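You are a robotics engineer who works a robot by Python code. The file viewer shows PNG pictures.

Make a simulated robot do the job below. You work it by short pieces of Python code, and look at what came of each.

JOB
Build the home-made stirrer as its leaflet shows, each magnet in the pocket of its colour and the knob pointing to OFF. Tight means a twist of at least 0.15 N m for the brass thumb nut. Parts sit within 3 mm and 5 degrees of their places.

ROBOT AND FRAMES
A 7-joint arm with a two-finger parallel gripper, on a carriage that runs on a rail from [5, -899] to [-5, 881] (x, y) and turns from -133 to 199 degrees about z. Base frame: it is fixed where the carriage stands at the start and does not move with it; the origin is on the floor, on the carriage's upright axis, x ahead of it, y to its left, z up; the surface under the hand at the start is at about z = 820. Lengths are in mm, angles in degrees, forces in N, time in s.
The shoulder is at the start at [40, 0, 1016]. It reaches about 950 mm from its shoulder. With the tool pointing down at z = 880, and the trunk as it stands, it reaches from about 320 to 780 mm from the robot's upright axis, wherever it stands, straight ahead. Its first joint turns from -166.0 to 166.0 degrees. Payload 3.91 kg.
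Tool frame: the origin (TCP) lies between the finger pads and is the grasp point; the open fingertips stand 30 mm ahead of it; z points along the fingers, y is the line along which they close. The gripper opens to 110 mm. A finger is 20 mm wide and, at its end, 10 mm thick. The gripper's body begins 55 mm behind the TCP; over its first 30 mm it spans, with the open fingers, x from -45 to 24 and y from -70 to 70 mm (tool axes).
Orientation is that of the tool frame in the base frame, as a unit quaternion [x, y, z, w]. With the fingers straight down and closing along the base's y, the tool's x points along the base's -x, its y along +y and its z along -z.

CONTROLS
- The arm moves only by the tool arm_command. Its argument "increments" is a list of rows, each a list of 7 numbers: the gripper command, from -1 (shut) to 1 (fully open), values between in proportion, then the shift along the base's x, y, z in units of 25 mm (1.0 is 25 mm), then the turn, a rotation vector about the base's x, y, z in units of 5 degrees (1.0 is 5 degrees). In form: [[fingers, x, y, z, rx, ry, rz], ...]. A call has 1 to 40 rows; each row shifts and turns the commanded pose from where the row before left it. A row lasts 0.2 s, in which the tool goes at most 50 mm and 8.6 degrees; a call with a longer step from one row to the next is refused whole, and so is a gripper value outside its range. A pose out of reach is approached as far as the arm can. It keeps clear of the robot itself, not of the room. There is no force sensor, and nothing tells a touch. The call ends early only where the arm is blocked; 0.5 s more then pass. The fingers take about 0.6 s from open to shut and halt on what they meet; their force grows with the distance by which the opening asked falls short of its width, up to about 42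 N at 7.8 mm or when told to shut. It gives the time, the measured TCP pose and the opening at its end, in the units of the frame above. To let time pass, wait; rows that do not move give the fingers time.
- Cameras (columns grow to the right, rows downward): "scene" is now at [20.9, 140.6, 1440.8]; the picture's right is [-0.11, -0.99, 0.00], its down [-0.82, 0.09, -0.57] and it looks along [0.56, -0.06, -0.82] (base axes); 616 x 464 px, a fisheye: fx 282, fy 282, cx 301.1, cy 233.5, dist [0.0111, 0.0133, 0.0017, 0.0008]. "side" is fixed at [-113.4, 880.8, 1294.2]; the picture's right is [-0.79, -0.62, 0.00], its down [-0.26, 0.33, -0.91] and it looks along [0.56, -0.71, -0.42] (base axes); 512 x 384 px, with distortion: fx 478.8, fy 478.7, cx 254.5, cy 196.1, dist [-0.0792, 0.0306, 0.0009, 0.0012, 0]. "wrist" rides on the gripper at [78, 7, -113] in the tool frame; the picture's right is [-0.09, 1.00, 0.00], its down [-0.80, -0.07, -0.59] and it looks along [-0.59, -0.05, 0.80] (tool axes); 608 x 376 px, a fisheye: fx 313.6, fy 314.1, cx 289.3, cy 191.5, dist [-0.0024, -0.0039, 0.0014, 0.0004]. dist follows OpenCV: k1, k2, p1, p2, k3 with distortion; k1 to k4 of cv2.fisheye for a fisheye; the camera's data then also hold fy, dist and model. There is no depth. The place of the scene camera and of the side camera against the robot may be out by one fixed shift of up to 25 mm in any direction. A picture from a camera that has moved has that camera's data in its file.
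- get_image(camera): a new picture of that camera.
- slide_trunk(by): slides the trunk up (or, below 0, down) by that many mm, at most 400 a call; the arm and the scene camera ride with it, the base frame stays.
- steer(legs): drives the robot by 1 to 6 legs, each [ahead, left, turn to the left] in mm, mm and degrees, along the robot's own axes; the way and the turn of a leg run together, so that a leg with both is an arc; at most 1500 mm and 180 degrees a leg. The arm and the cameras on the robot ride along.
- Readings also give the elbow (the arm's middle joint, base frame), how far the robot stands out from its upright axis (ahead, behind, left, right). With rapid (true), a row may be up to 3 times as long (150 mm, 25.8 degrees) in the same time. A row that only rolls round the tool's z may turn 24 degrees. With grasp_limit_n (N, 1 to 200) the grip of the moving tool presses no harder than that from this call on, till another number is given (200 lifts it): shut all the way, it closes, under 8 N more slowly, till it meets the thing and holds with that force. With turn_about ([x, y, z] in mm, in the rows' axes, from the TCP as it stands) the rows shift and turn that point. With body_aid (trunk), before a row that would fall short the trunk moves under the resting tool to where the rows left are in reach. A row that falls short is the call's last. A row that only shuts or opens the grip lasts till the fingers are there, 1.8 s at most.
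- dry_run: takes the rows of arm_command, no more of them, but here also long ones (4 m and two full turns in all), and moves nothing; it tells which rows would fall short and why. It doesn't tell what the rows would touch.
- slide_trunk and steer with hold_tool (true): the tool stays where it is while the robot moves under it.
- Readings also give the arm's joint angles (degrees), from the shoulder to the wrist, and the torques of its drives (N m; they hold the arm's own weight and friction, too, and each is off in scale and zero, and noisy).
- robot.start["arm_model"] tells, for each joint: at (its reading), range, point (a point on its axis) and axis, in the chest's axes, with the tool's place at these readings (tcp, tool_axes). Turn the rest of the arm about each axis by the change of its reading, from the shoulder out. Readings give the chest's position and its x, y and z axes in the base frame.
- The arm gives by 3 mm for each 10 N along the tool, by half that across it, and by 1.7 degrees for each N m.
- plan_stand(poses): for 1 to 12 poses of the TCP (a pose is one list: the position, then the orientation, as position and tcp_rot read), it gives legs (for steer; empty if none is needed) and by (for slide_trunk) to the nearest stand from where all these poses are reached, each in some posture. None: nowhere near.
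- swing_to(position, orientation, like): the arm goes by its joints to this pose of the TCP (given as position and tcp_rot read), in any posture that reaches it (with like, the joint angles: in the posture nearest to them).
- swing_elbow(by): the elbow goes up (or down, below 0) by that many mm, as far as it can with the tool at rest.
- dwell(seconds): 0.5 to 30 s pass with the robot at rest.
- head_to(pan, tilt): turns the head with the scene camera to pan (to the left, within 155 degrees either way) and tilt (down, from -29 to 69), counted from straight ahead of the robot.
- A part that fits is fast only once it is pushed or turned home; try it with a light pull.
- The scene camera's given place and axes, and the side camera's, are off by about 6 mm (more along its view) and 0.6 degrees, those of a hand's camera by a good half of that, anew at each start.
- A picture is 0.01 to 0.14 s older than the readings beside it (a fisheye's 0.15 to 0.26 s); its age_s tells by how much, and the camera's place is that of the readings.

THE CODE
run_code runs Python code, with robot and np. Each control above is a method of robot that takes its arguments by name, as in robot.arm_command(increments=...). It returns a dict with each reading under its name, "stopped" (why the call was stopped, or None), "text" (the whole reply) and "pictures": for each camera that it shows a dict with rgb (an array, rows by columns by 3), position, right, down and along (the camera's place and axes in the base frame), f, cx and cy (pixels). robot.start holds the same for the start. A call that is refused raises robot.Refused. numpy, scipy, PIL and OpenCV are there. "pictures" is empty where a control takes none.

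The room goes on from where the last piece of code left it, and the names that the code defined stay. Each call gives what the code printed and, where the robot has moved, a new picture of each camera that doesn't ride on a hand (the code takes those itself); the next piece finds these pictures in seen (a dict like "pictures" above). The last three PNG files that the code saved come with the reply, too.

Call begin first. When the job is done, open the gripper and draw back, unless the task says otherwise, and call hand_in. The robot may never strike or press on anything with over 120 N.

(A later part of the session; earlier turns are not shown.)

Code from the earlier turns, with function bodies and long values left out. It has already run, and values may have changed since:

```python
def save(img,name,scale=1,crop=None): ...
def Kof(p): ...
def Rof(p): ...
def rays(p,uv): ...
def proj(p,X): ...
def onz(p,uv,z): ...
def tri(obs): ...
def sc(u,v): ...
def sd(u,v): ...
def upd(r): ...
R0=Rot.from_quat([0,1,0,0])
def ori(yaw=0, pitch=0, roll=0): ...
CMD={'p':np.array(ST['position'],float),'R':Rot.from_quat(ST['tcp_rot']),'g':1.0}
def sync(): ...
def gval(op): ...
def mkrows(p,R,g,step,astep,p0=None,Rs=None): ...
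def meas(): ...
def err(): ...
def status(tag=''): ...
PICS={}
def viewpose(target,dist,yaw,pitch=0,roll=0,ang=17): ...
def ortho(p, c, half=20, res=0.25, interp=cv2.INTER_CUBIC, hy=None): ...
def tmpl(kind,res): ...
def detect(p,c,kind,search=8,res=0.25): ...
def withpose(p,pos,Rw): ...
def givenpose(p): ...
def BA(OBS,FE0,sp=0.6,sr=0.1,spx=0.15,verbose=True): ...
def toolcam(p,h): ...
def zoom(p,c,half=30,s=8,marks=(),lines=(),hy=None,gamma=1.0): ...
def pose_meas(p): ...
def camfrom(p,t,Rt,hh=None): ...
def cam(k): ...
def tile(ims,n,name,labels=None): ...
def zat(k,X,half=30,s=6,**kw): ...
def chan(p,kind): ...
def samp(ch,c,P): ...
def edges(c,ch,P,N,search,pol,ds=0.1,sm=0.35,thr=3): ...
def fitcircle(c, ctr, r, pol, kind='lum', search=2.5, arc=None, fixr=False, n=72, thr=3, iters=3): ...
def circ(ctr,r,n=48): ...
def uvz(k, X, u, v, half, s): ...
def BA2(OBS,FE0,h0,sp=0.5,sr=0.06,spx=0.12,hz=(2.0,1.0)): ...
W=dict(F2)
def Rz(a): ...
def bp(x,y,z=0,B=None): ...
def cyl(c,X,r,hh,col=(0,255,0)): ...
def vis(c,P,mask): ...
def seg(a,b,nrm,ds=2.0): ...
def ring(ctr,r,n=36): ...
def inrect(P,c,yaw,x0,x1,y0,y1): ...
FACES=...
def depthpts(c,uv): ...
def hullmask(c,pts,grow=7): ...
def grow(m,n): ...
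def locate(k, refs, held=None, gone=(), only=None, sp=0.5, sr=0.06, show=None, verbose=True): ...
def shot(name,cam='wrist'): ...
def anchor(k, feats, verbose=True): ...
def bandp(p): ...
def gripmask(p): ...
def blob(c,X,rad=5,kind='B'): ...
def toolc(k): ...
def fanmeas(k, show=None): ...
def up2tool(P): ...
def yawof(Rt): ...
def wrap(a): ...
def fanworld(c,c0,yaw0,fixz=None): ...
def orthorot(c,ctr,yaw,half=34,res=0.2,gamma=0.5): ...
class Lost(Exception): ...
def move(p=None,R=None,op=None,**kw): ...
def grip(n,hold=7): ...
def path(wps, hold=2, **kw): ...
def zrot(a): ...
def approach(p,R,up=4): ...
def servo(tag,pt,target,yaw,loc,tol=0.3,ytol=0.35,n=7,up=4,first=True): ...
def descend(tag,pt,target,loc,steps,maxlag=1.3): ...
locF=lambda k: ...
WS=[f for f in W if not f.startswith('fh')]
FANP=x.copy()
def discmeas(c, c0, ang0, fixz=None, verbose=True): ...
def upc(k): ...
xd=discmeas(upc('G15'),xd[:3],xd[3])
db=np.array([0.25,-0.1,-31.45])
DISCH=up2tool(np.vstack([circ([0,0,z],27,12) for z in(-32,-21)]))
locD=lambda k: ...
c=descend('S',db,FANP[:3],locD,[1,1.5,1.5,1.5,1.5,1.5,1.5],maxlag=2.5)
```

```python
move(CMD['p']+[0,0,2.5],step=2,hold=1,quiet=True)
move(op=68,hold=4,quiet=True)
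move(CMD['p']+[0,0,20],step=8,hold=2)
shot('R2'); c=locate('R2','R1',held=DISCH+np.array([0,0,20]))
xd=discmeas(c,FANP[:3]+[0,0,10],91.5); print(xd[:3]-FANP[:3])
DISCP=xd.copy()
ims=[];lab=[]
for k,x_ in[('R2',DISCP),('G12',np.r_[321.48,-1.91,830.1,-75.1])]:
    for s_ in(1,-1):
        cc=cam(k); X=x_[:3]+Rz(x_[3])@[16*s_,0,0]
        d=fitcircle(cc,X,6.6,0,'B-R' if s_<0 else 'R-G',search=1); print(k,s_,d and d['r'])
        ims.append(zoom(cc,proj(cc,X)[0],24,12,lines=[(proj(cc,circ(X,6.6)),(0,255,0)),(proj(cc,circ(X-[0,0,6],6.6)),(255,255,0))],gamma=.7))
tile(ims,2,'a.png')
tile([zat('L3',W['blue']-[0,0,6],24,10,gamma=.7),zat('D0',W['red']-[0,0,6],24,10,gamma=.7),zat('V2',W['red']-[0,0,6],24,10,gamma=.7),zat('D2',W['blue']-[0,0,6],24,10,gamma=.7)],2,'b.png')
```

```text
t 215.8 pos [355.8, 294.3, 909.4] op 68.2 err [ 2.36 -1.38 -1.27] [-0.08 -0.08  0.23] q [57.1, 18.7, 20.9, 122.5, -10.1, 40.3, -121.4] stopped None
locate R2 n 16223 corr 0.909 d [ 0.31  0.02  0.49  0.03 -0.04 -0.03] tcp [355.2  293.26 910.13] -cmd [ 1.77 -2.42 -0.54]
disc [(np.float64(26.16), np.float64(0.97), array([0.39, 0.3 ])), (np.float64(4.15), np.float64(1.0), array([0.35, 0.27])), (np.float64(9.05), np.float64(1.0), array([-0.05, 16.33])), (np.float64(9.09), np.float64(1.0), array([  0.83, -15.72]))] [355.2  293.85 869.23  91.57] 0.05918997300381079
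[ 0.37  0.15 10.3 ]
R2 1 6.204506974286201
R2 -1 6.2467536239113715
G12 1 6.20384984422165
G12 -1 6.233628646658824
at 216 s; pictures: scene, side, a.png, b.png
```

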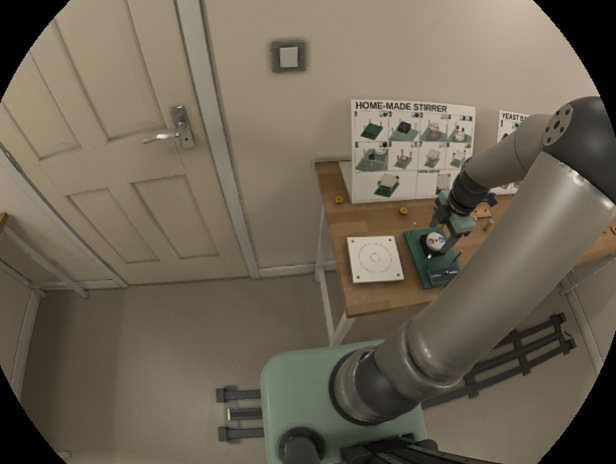

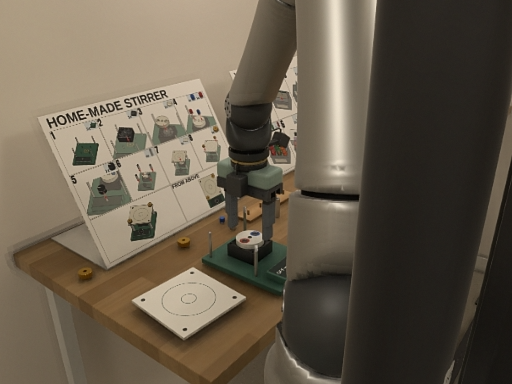

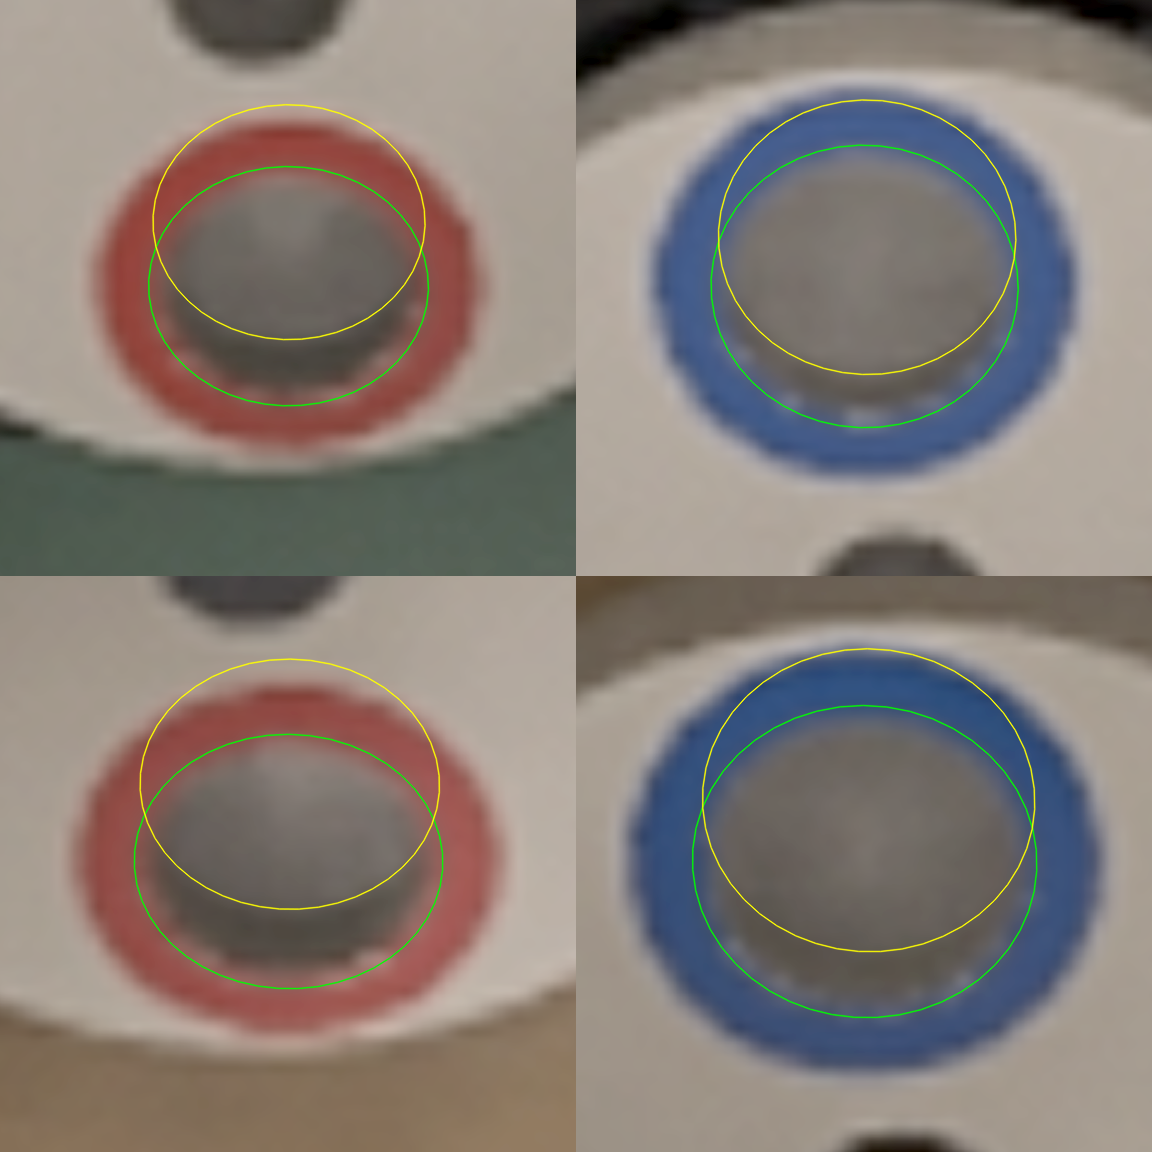

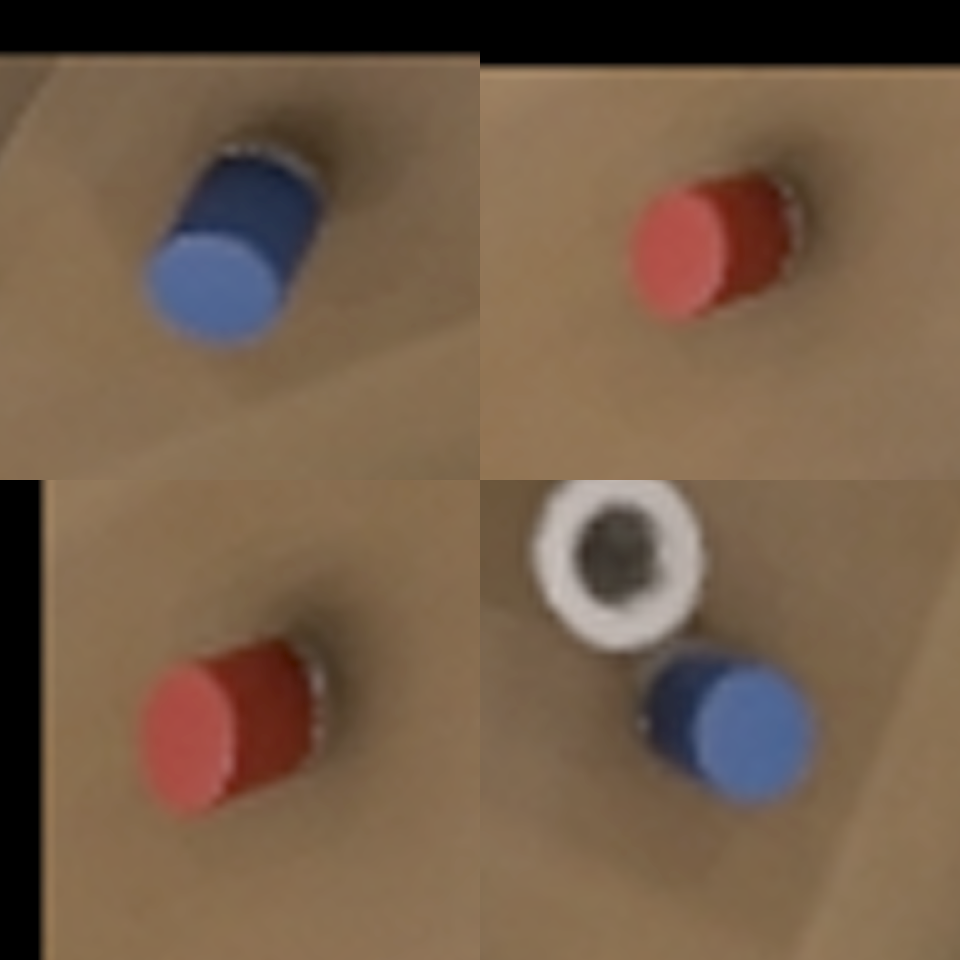

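```python
FACES['top']=lambda:(DISCP[:3],0,-24,24,-24,24)
move([353.5,295.5,945],quiet=True)
move([353.5,295.5,945],ori(1.5),op=80,astep=8,quiet=True)
POCK={}
for nm,s_ in(('red',1),('blue',-1)):
    move([353.8,295+16*s_,925],step=12,quiet=True)
    move([353.8,295+16*s_,910],step=8,hold=3,quiet=True)
    shot('R'+nm); c=anchor('R'+nm,WS); x_=discmeas(c,DISCP[:3],91.5); POCK[nm]=x_[:3]+Rz(x_[3])@[16*s_,0,0]; print(POCK[nm])
move([353.8,279,945],op=36,quiet=True)
move([494,216.5,945],ori(0),quiet=True)
move([494,216.5,880],step=12,hold=3)
shot('G16'); c=anchor('G16',WS); save(c['rgb'][:240],'a.png',2)
```

```text
anchor Rred ['h1', 'h2', 'h3', 'sp2'] res [0.1  0.04 0.04 0.11] d [ 0.78  0.37  0.21 -0.02 -0.    0.05] tcp [355.47 310.59 910.33] -cmd [ 1.67 -0.41  0.33]
disc [(np.float64(26.02), np.float64(0.9), array([0.21, 0.23])), (np.float64(4.16), np.float64(1.0), array([0.22, 0.27])), (np.float64(9.05), np.float64(1.0), array([-0.17, 16.14])), (np.float64(9.05), np.float64(1.0), array([  0.76, -15.75]))] [355.7  294.01 868.76  91.66] 0.08197084585452785
[355.23 310.   868.76]
anchor Rblue ['h1', 'h2', 'h4', 'red'] res [0.04 0.04 0.08 0.05] d [-0.56  0.43 -0.06  0.02  0.    0.04] tcp [355.09 277.98 907.7 ] -cmd [ 1.29 -1.02 -2.3 ]
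disc [(np.float64(25.99), np.float64(0.93), array([0.1, 0.2])), (np.float64(4.15), np.float64(1.0), array([0.04, 0.25])), (np.float64(9.01), np.float64(1.0), array([-0.3 , 16.21])), (np.float64(9.05), np.float64(1.0), array([  0.65, -15.68]))] [355.56 294.13 868.77  91.71] 0.13297739617428306
[356.04 278.14 868.77]
 t 228.4 pos [495.9, 215.8, 880.3] op 35.7 err [ 1.9 -0.7  0.3] [0.23 0.11 0.  ] q [40.0, 39.5, 5.8, 90.4, -4.6, 50.5, -32.9] stopped None
anchor G16 ['blue', 'nB', 'sp1', 'sp2'] res [0.21 0.2  0.02 0.06] d [-0.61  0.19 -0.89 -0.03  0.01 -0.02] tcp [495.48 215.81 880.23] -cmd [ 1.48 -0.69  0.23]
at 228 s; pictures: scene, side, a.png
```

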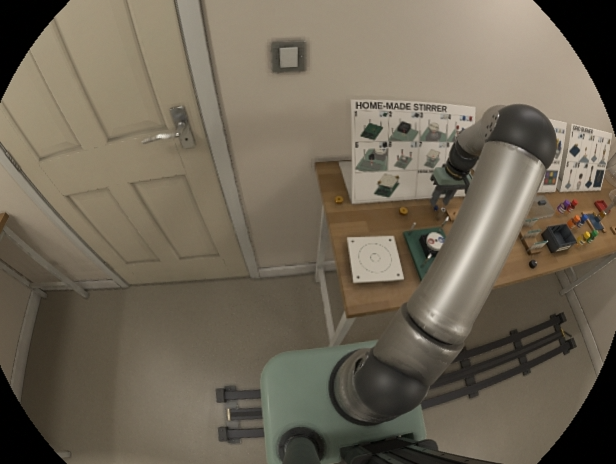

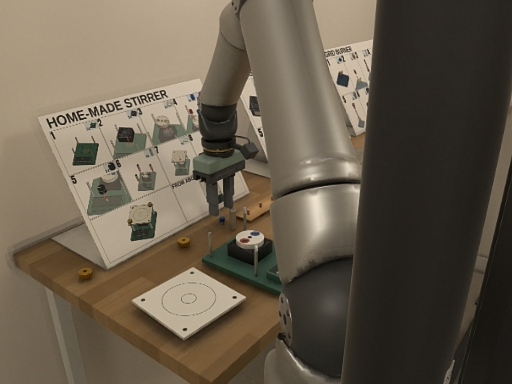

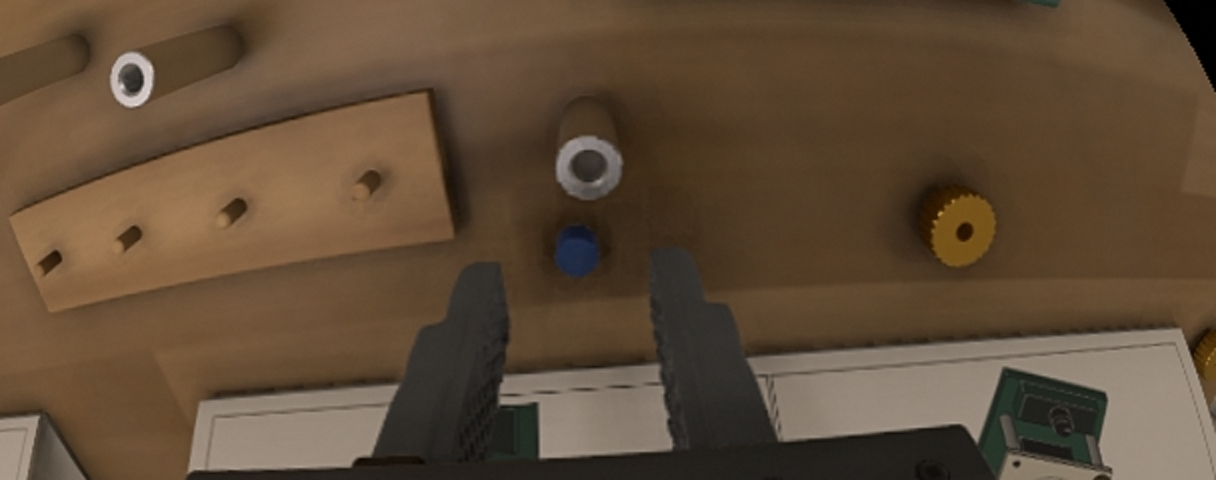

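```python
def gotool(tag,target,loc,tol=0.6,n=3):
    for i in range(n):
        shot(tag); c=loc(tag); e=np.array(target)-c['t']; print('  at',c['t'],'err',e)
        if np.abs(e).max()<tol or i==n-1: return c
        move(CMD['p']+e*(0.9 if np.abs(e).max()>1.5 else 0.6),step=6,hold=2,quiet=True)
locA=lambda k:anchor(k,WS,verbose=False)
move(CMD['p']+[-0.6,0,-20],op=28,step=8,hold=2,quiet=True)
c=gotool('G17',[494.85,215.76,857.0],locA)
grip(15)
shot('G18'); c=locate('G18','G17',held=up2tool(np.vstack([circ([0,0,z],9,8) for z in(-38,-22)])))
ztop=833.4-c['t'][2]; print(ztop)
WS.remove('blue')
move(CMD['p']+[0,0,15],step=5,hold=2); shot('G19')
def magmeas(k,col,z,ctr=(0,0)):
    cc=upc(k); d=fitcircle(cc,[ctr[0],ctr[1],z],5.9,-1,'B-R' if col=='blue' else 'R-G',search=1.8,thr=1.5)
    print(k,'magnet',d['c'],d['r'],d['q']); return d
ims=[]
for k in['G18','G19']:
    d=magmeas(k,'blue',ztop); cc=upc(k); ims.append(zoom(cc,proj(cc,d['c'])[0],30,10,lines=cyl(cc,d['c']-[0,0,13.4],6,13.4),gamma=.6))
tile(ims,2,'a.png')
```

```text
at [494.13 216.09 860.43] err [ 0.72 -0.33 -3.43]
  at [495.3  215.96 857.35] err [-0.45 -0.2  -0.35]
 t 233.5 pos [494.1, 216.8, 854.7] op 10.8 err [ 0.05  0.6  -2.21] [0.23 0.23 0.  ] q [39.8, 41.5, 5.5, 91.1, -4.8, 47.8, -32.8] stopped None
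locate G18 n 12815 corr 0.973 d [ 0.24 -0.13  0.07 -0.01 -0.08 -0.06] tcp [494.58 216.04 856.37] -cmd [ 0.53 -0.16 -0.54]
-22.97068132008303
 t 234.7 pos [495.2, 215.7, 871.3] op 10.8 err [ 1.15 -0.5  -0.61] [0.23 0.23 0.  ] q [40.0, 40.2, 5.6, 90.8, -4.6, 49.5, -33.1] stopped None
G18 magnet [  0.16  -0.33 -22.97] 5.872496516390906 0.6944444444444444
G19 magnet [  0.39  -0.14 -22.97] 5.61152129066869 0.6805555555555556
at 235 s; pictures: scene, side, a.png
```

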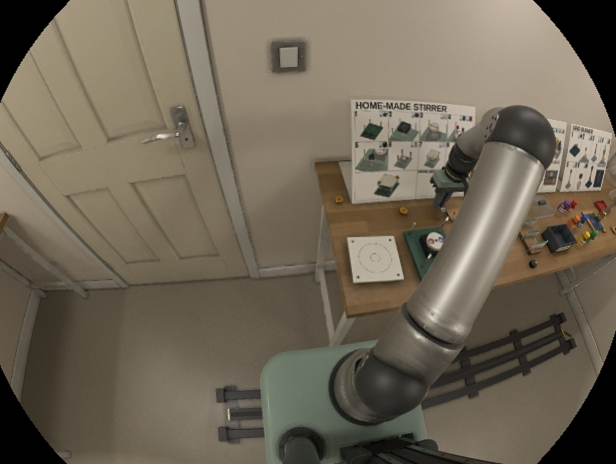

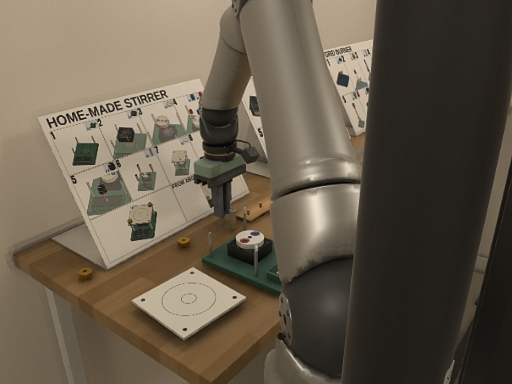

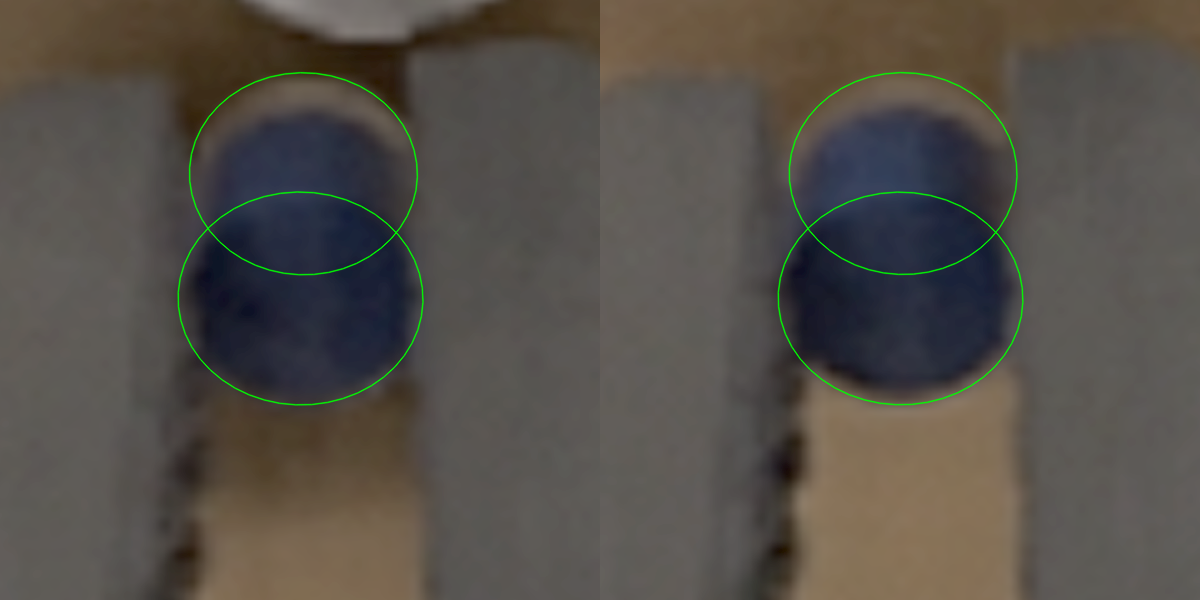

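```python
mb=np.array([0.1,-0.1,ztop-13.4])
MAGH=up2tool(np.vstack([circ([0,0,z],8,8) for z in(-38,-22)]))
move([494,217,915],step=10,quiet=True)
move([494,279,915],ori(1.5),step=12,quiet=True)
move([354.6,279,915],step=12,hold=1)
move([354.6,279,909.5],step=4,hold=1,quiet=True)
locM=lambda k:locate(k,['Rblue'],held=MAGH,verbose=True,show='a.png')
c,e=servo('S',mb,POCK['blue']+[0,0,3],None,locM,tol=0.3,n=6)
save(c['rgb'][:240],'b.png',2)
```

```text
t 240.7 pos [355.8, 277.6, 914.0] op 10.8 err [ 1.2 -1.4 -1. ] [0.11 0.   0.1 ] q [45.0, 18.6, 5.3, 120.2, -2.5, 41.4, -40.1] stopped None
locate S n 20761 corr 0.966 d [ 0.58  0.02  0.05  0.   -0.08  0.  ] tcp [355.72 278.1  908.71] -cmd [ 1.12 -0.9  -0.79]
  servo 0 err [ 0.27  0.07 -0.57] yaw err 0.00 tilt [-0.09  0.09]
at 243 s; pictures: scene, side, a.png, b.png
```

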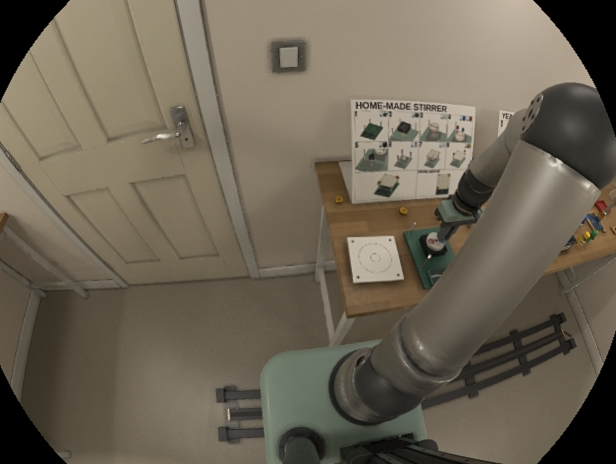

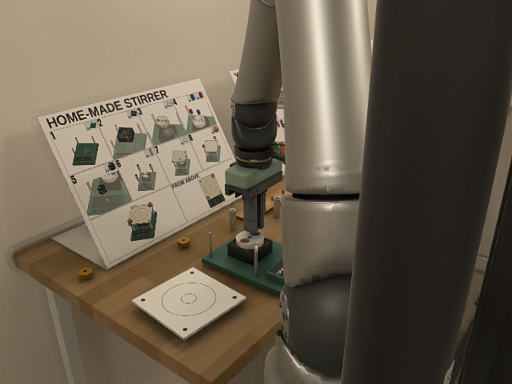

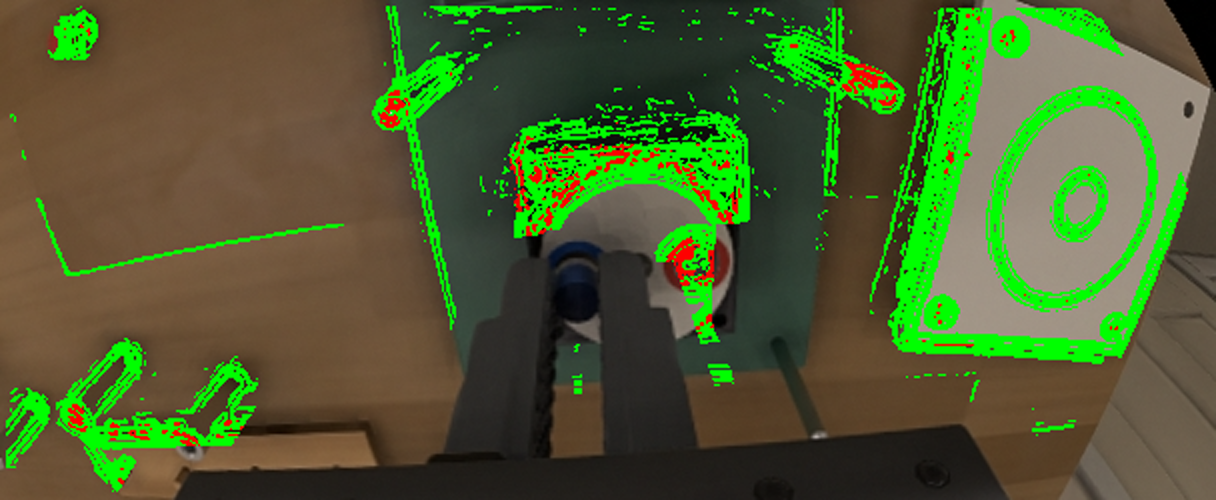

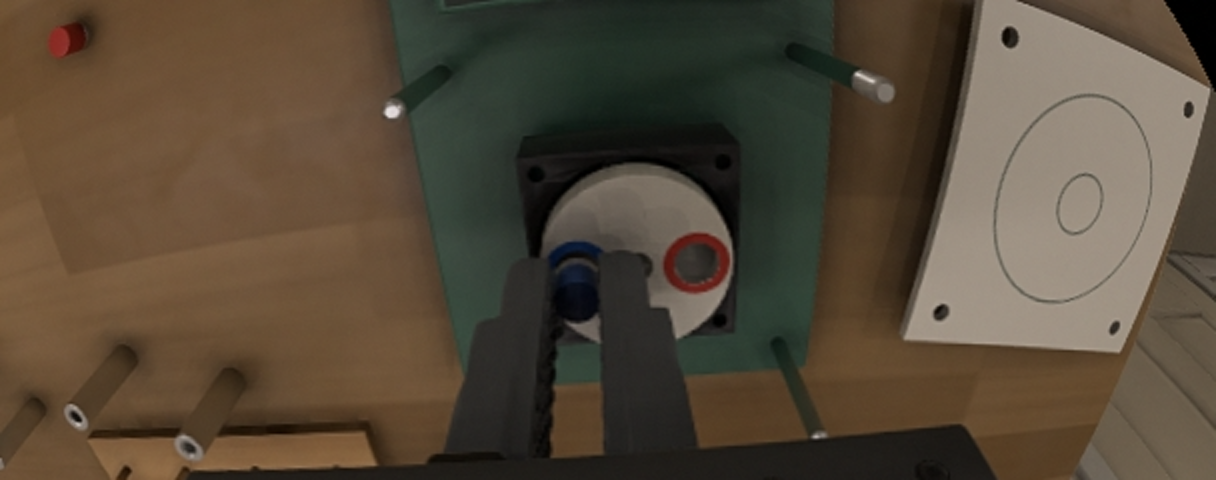

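```python
locM=lambda k:locate(k,['Rblue'],held=MAGH,verbose=False)
c=descend('S',mb,POCK['blue']-[0,0,6],locM,[2,1.5,1.5,1.5,1.5,1.5,1,1],maxlag=1.5)
cc=upc('S'); save(zoom(cc,proj(cc,[0,0,-30])[0],45,8,lines=cyl(cc,mb,6,13.4),gamma=.6),'a.png')
```

```text
down: part - seat [-0.23  0.02  8.03] lag 0.46 yaw 1.64 tq [-14.72, -5.79]
  down: part - seat [-0.14 -0.03  6.65] lag 0.58 yaw 1.64 tq [-14.67, -5.94]
  down: part - seat [-0.02 -0.07  4.03] lag -0.53 yaw 1.64 tq [-15.24, -5.76]
  down: part - seat [-0.02 -0.04  2.85] lag -0.22 yaw 1.64 tq [-14.73, -5.82]
  down: part - seat [ 0.07 -0.08  1.27] lag -0.29 yaw 1.64 tq [-14.65, -5.73]
  down: part - seat [-0.17 -0.03  1.17] lag 1.11 yaw 1.64 tq [-13.43, -5.88]
  down: part - seat [-0.25 -0.01  1.21] lag 2.15 yaw 1.65 tq [-12.77, -4.75]
  blocked
at 248 s; pictures: scene, side, a.png
```

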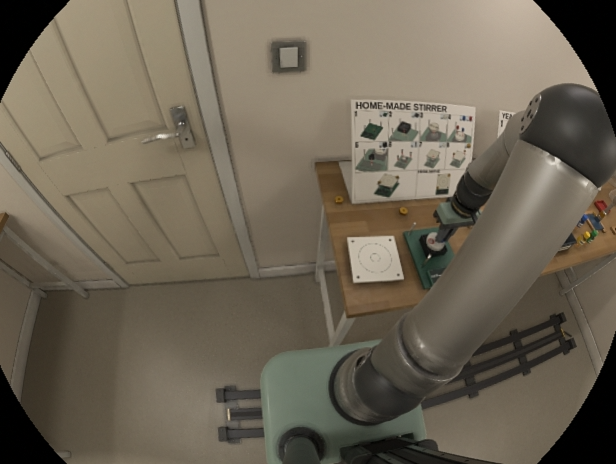

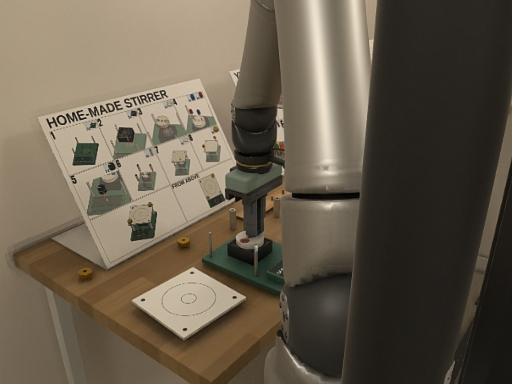

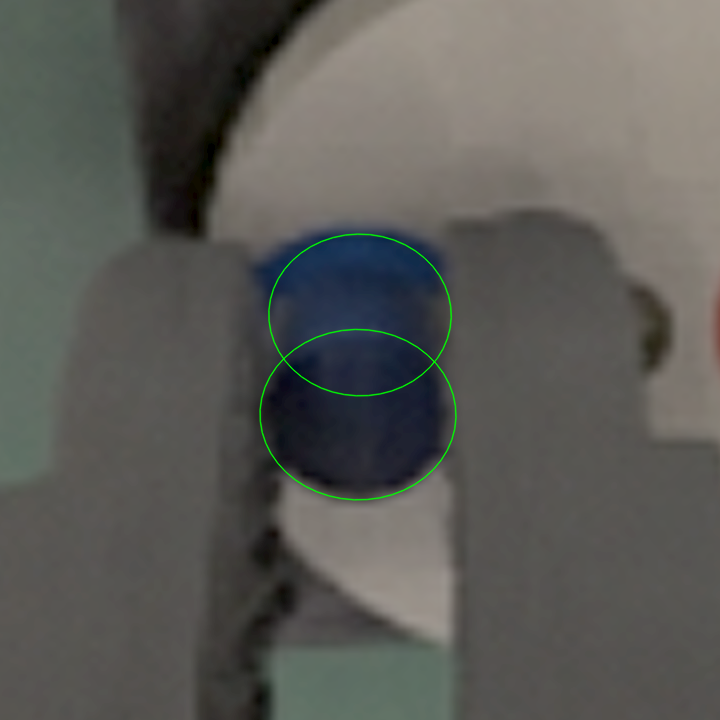

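```python
move(CMD['p']+[0,0,1.5],step=2,hold=1,quiet=True)
move(op=26,hold=4,quiet=True)
move(CMD['p']+[0,0,25],step=6,hold=2,quiet=True)
move(op=70,hold=3,quiet=True)
shot('V3'); c=anchor('V3',WS)
ims=[zoom(c,proj(c,DISCP[:3])[0],50,6,gamma=.7,lines=cyl(c,POCK['blue'],6,8.5))]
move([354,279,945],op=28,quiet=True)
move([257,99.5,945],ori(0),quiet=True)
move([257,99.5,875],step=12,hold=3)
shot('G20'); c=anchor('G20',WS); save(c['rgb'][:240],'b.png',2); tile(ims,1,'a.png')
```

```text
anchor V3 ['h1', 'h2', 'h4', 'red', 'sp2', 'sp3'] res [0.03 0.06 0.12 0.03 0.43 0.2 ] d [ 0.07 -0.43  0.44 -0.03 -0.02  0.03] tcp [355.75 278.01 924.22] -cmd [ 1.15 -0.99 -1.28]
 t 258.4 pos [256.5, 101.6, 872.9] op 27.8 err [-0.5  2.1 -2.1] [ 0.    0.11 -0.11] q [63.9, 32.1, 0.5, 105.6, -0.5, 42.4, -63.5] stopped None
anchor G20 ['red'] res [0.02] d [ 0.19 -0.28  0.11 -0.   -0.    0.  ] tcp [257.09 100.87 874.21] -cmd [ 0.09  1.37 -0.79]
at 258 s; pictures: scene, side, b.png, a.png
```

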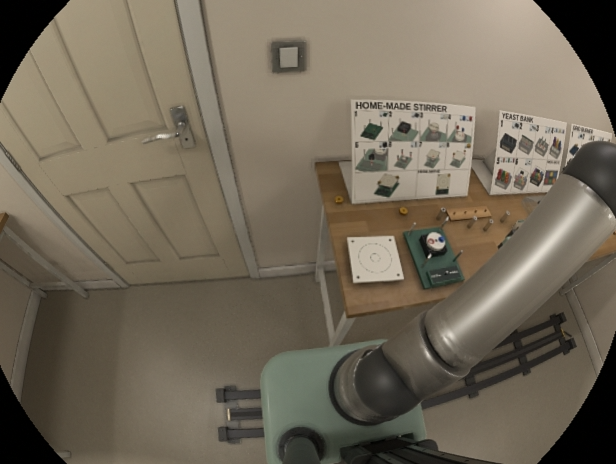

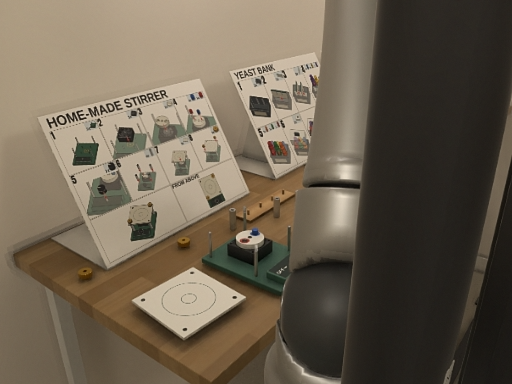

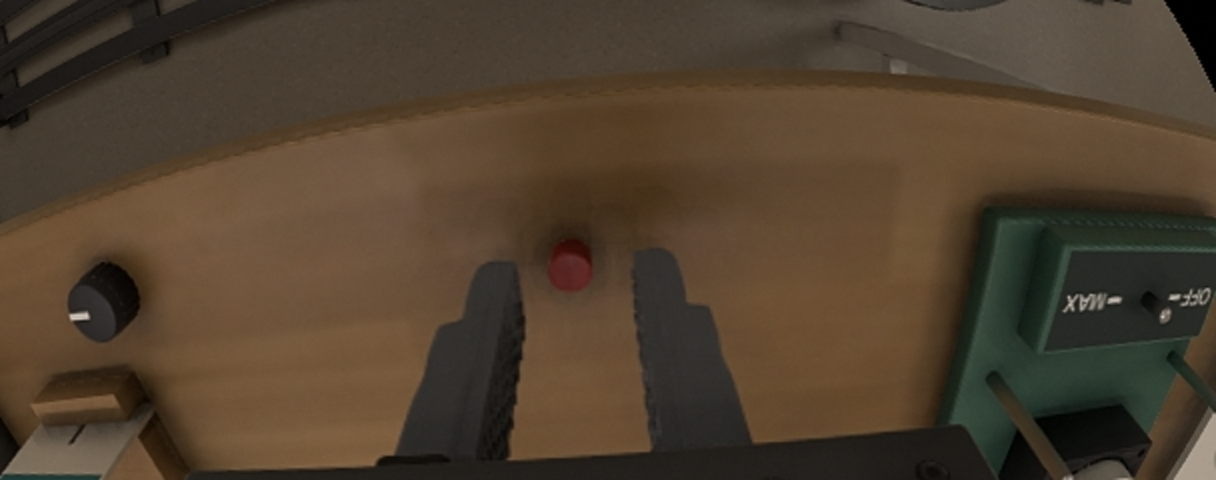

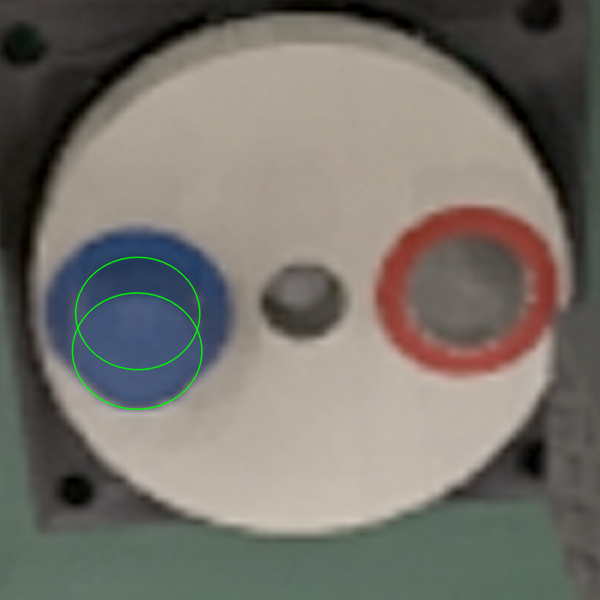

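```python
move(CMD['p']+[0.5,-2,-14],step=8,hold=2,quiet=True)
c=gotool('G21',[257.7,98.7,856.6],locA)
grip(15)
shot('G22'); c=locate('G22','G21',held=up2tool(np.vstack([circ([0,0,z],9,8) for z in(-38,-22)])))
ztop=833.3-c['t'][2]; print(ztop)
WS.remove('red')
move(CMD['p']+[0,0,15],step=5,hold=2); shot('G23')
ims=[]
for k in['G22','G23']:
    d=magmeas(k,'red',ztop); cc=upc(k); ims.append(zoom(cc,proj(cc,d['c'])[0],30,10,lines=cyl(cc,d['c']-[0,0,13.4],6,13.4),gamma=.6))
tile(ims,2,'a.png')
```

```text
at [258.89  97.84 859.48] err [-1.19  0.86 -2.88]
  at [257.61  99.46 856.92] err [ 0.09 -0.76 -0.32]
  at [257.64  98.06 857.54] err [ 0.06  0.64 -0.94]
 t 263.7 pos [257.3, 97.3, 857.3] op 10.8 err [ 0.81 -0.52 -0.92] [ 0.    0.11 -0.11] q [64.0, 34.0, 0.5, 105.4, -0.5, 40.7, -63.6] stopped None
locate G22 n 14408 corr 0.995 d [ 0.15  0.34  0.07  0.01  0.   -0.01] tcp [257.54  98.11 857.5 ] -cmd [ 1.06  0.29 -0.72]
-24.200163255403936
 t 264.8 pos [258.6, 97.5, 871.4] op 10.8 err [ 2.11 -0.32 -1.82] [ 0.    0.11 -0.11] q [64.0, 32.5, 0.5, 104.9, -0.5, 42.5, -63.5] stopped None
G22 magnet [  0.87  -0.2  -24.2 ] 5.582465387303629 0.6111111111111112
G23 magnet [ -1.33   0.03 -24.2 ] 6.1677441843762235 0.2638888888888889
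at 265 s; pictures: scene, side, a.png
```

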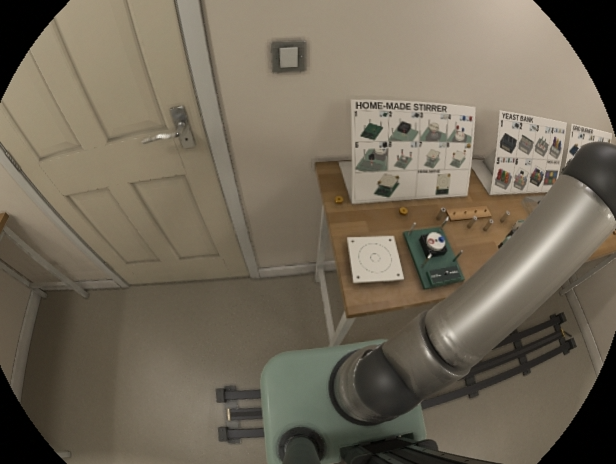

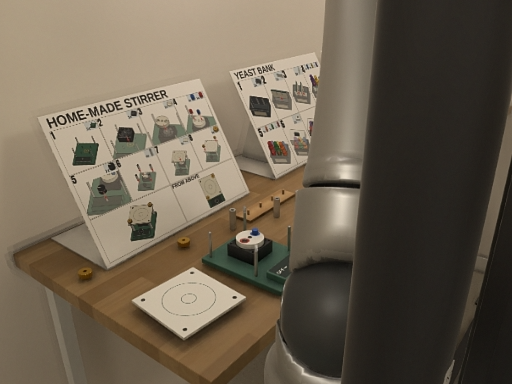

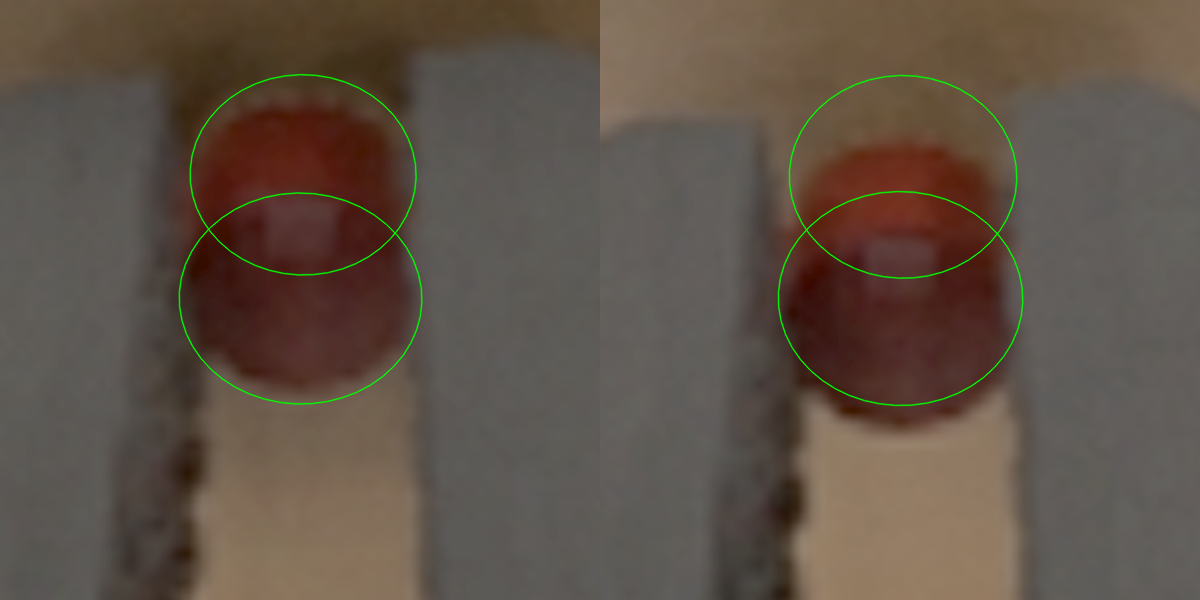

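```python
mb=np.array([0.5,-0.1,-37.3])
move([256.5,98,925],step=10,quiet=True)
move([256,296,925],ori(1.5),step=14,quiet=True)
move([325,311,925],step=12,quiet=True)
move([354,311,925],step=8,quiet=True)
move([353.8,311,910],step=5,hold=1)
BLUEW=np.vstack([circ(POCK['blue']+[0,0,z],10,8) for z in(0,9)])
locM=lambda k:locate(k,['Rred'],held=MAGH,gone=[BLUEW],verbose=False)
c,e=servo('S',mb,POCK['red']+[0,0,3],None,locM,tol=0.3,n=6)
cc=upc('S'); save(zoom(cc,proj(cc,[0,0,-30])[0],60,6,lines=cyl(cc,mb,6,13.4),gamma=.6),'a.png')
```

```text
t 273.9 pos [356.1, 310.4, 907.4] op 10.8 err [ 2.3 -0.6 -2.6] [ 0.23  0.   -0.12] q [42.8, 16.9, 6.6, 124.2, -2.6, 39.2, -36.2] stopped None
  servo 0 err [-1.35 -0.76  0.25] yaw err 0.00 tilt [ 0.   -0.02]
  servo 1 err [ 0.84 -0.01  0.61] yaw err 0.00 tilt [-0.09 -0.02]
  servo 2 err [0.34 0.17 0.46] yaw err 0.00 tilt [-0.08 -0.02]
  servo 3 err [-0.26 -0.24 -0.56] yaw err 0.00 tilt [-0.07 -0.04]
  servo 4 err [ 0.41 -0.79 -0.02] yaw err 0.00 tilt [-0.12 -0.02]
  servo 5 err [-1.12  0.04  0.04] yaw err 0.00 tilt [-0.11 -0.01]
at 284 s; pictures: scene, side, a.png
```

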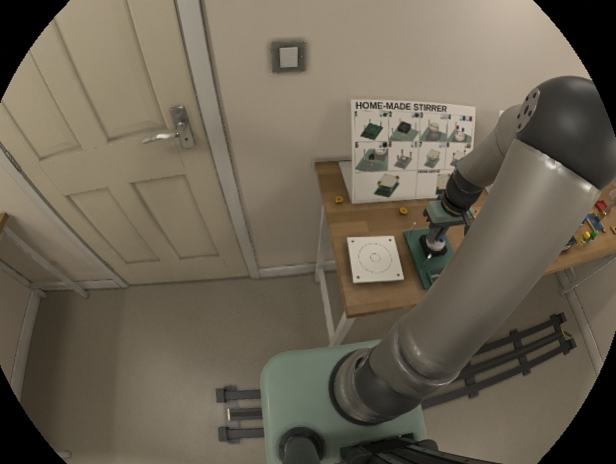

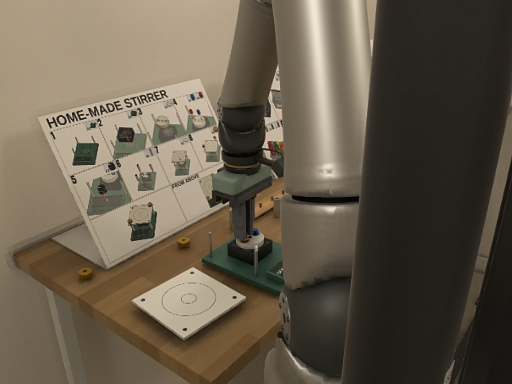

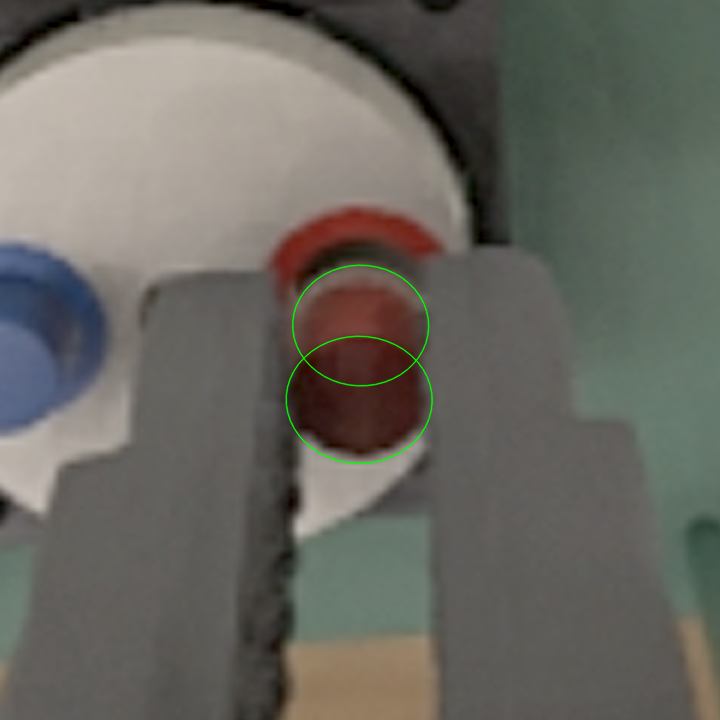

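```python
def fine(tag,pt,target,loc,yaw=None,tol=0.35,ztol=0.7,n=12,ytol=0.35):
    for i in range(n):
        shot(tag); c=loc(tag)
        tg=target(c) if callable(target) else np.array(target)
        e=tg-(c['t']+c['Rt'].apply(up2tool(pt))); ey=0 if yaw is None else wrap(yaw-yawof(c['Rt']))
        print('  fine',i,e,'%.2f'%ey)
        if np.hypot(*e[:2])<tol and abs(e[2])<ztol and abs(ey)<ytol: return c,e,True
        if i<n-1: move(CMD['p']+e*np.where(np.abs(e)>1.2,0.75,0.45),zrot(ey*0.5 if abs(ey)>ytol*0.8 else 0)*CMD['R'],step=3,hold=2,quiet=True)
    return c,e,False
c,e,ok=fine('S',mb,POCK['red']+[0,0,1.8],locM)
if ok: c=descend('S',mb,POCK['red']-[0,0,5],locM,[2.5,1.5,1.5,1.5,1,1],maxlag=1.8)
cc=upc('S'); save(zoom(cc,proj(cc,[0,0,-30])[0],60,6,lines=cyl(cc,mb,6,13.4),gamma=.6),'a.png')
```

```text
fine 0 [-1.12  0.05 -1.16] 0.00
  fine 1 [-0.16 -0.09 -0.24] 0.00
  down: part - seat [0.06 0.15 4.89] lag 0.35 yaw 1.69 tq [-14.05, -6.02]
  down: part - seat [-0.03 -0.54  3.89] lag 0.86 yaw 1.68 tq [-13.77, -5.59]
  down: part - seat [-0.65 -0.4   2.07] lag 0.53 yaw 1.74 tq [-13.59, -6.33]
  down: part - seat [-0.3  -0.32  0.62] lag 0.59 yaw 1.73 tq [-14.1, -5.76]
  down: part - seat [-0.43 -0.16  0.76] lag 1.72 yaw 1.69 tq [-12.03, -5.17]
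  down: part - seat [-0.42 -0.14  0.73] lag 2.69 yaw 1.71 tq [-10.76, -4.53]
  blocked
at 289 s; pictures: scene, side, a.png
```

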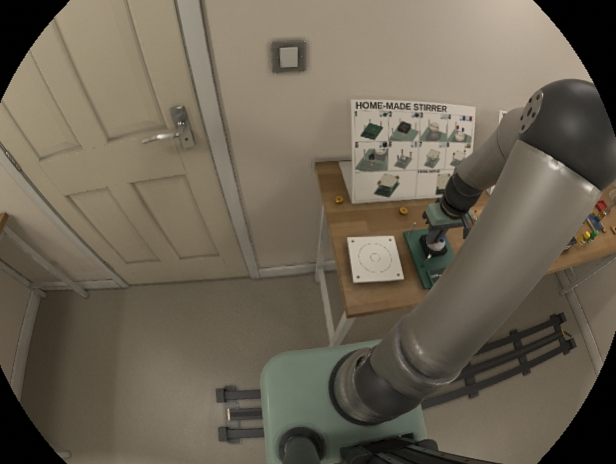

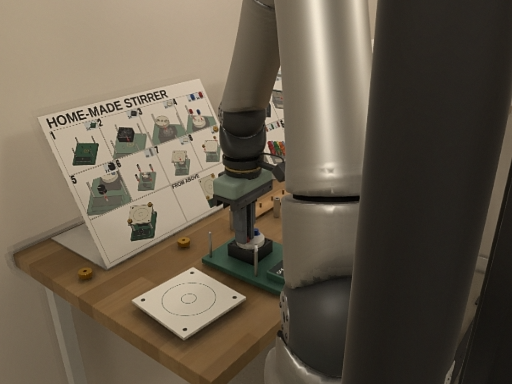

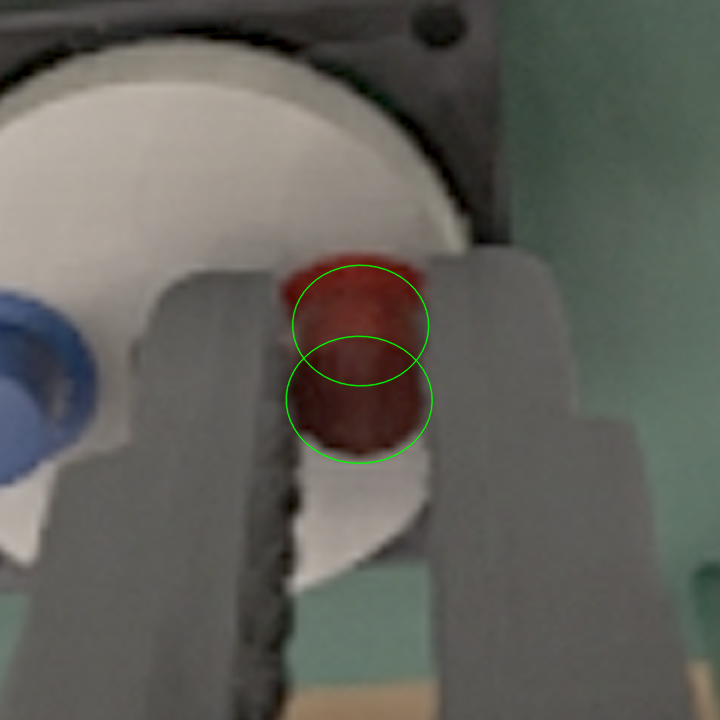

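```python
move(CMD['p']+[0,0,2],step=2,hold=1,quiet=True)
move(op=22,hold=4,quiet=True)
move(CMD['p']+[0,0,40],step=6,hold=1,quiet=True)
move([300,294,945],ori(-88.5),op=90,astep=8,hold=3)
shot('V4'); c=anchor('V4',WS)
move([264.5,293,945],ori(1.5),astep=8,quiet=True)
move([264.5,293,896],step=10,hold=3)
shot('Rk'); c=anchor('Rk',WS)
save(np.vstack([PICS['V4']['rgb'][:240],PICS['Rk']['rgb'][:240]]),'a.png',2)
ims=[]
for k in['V4','Rk']:
    c=cam(k); ims.append(zoom(c,proj(c,DISCP[:3]+[0,0,4])[0],42,7,gamma=.7,lines=cyl(c,POCK['blue'],6,8.5)+cyl(c,POCK['red'],6,8.5)))
for k in['V4','Rk']:
    c=cam(k); ims.append(zoom(c,proj(c,bp(-90,0,20))[0],21,14,gamma=.6,lines=cyl(c,bp(-90,0,14),3,12)))
tile(ims,2,'b.png')
```

```text
t 296.1 pos [301.5, 293.1, 943.8] op 90.1 err [ 1.5 -0.9 -1.2] [ 0.08 -0.08  0.12] q [37.5, 9.3, -7.2, 127.7, 1.9, 43.0, 41.8] stopped None
anchor V4 ['nB', 'sp1'] res [0.03 0.05] d [ 0.54  0.2   0.19  0.   -0.02  0.01] tcp [301.83 292.77 943.85] -cmd [ 1.83 -1.23 -1.15]
 t 300.7 pos [264.9, 291.6, 892.8] op 90.1 err [ 0.4 -1.4 -3.2] [-0.11 -0.12  0.22] q [47.3, 12.4, -1.3, 134.4, 0.7, 33.1, -51.3] stopped None
anchor Rk ['h3', 'h4'] res [0.07 0.08] d [-0.63  0.26 -0.34 -0.02  0.01  0.02] tcp [264.6  292.43 894.48] -cmd [ 0.1  -0.57 -1.52]
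at 301 s; pictures: scene, side, a.png, b.png
```

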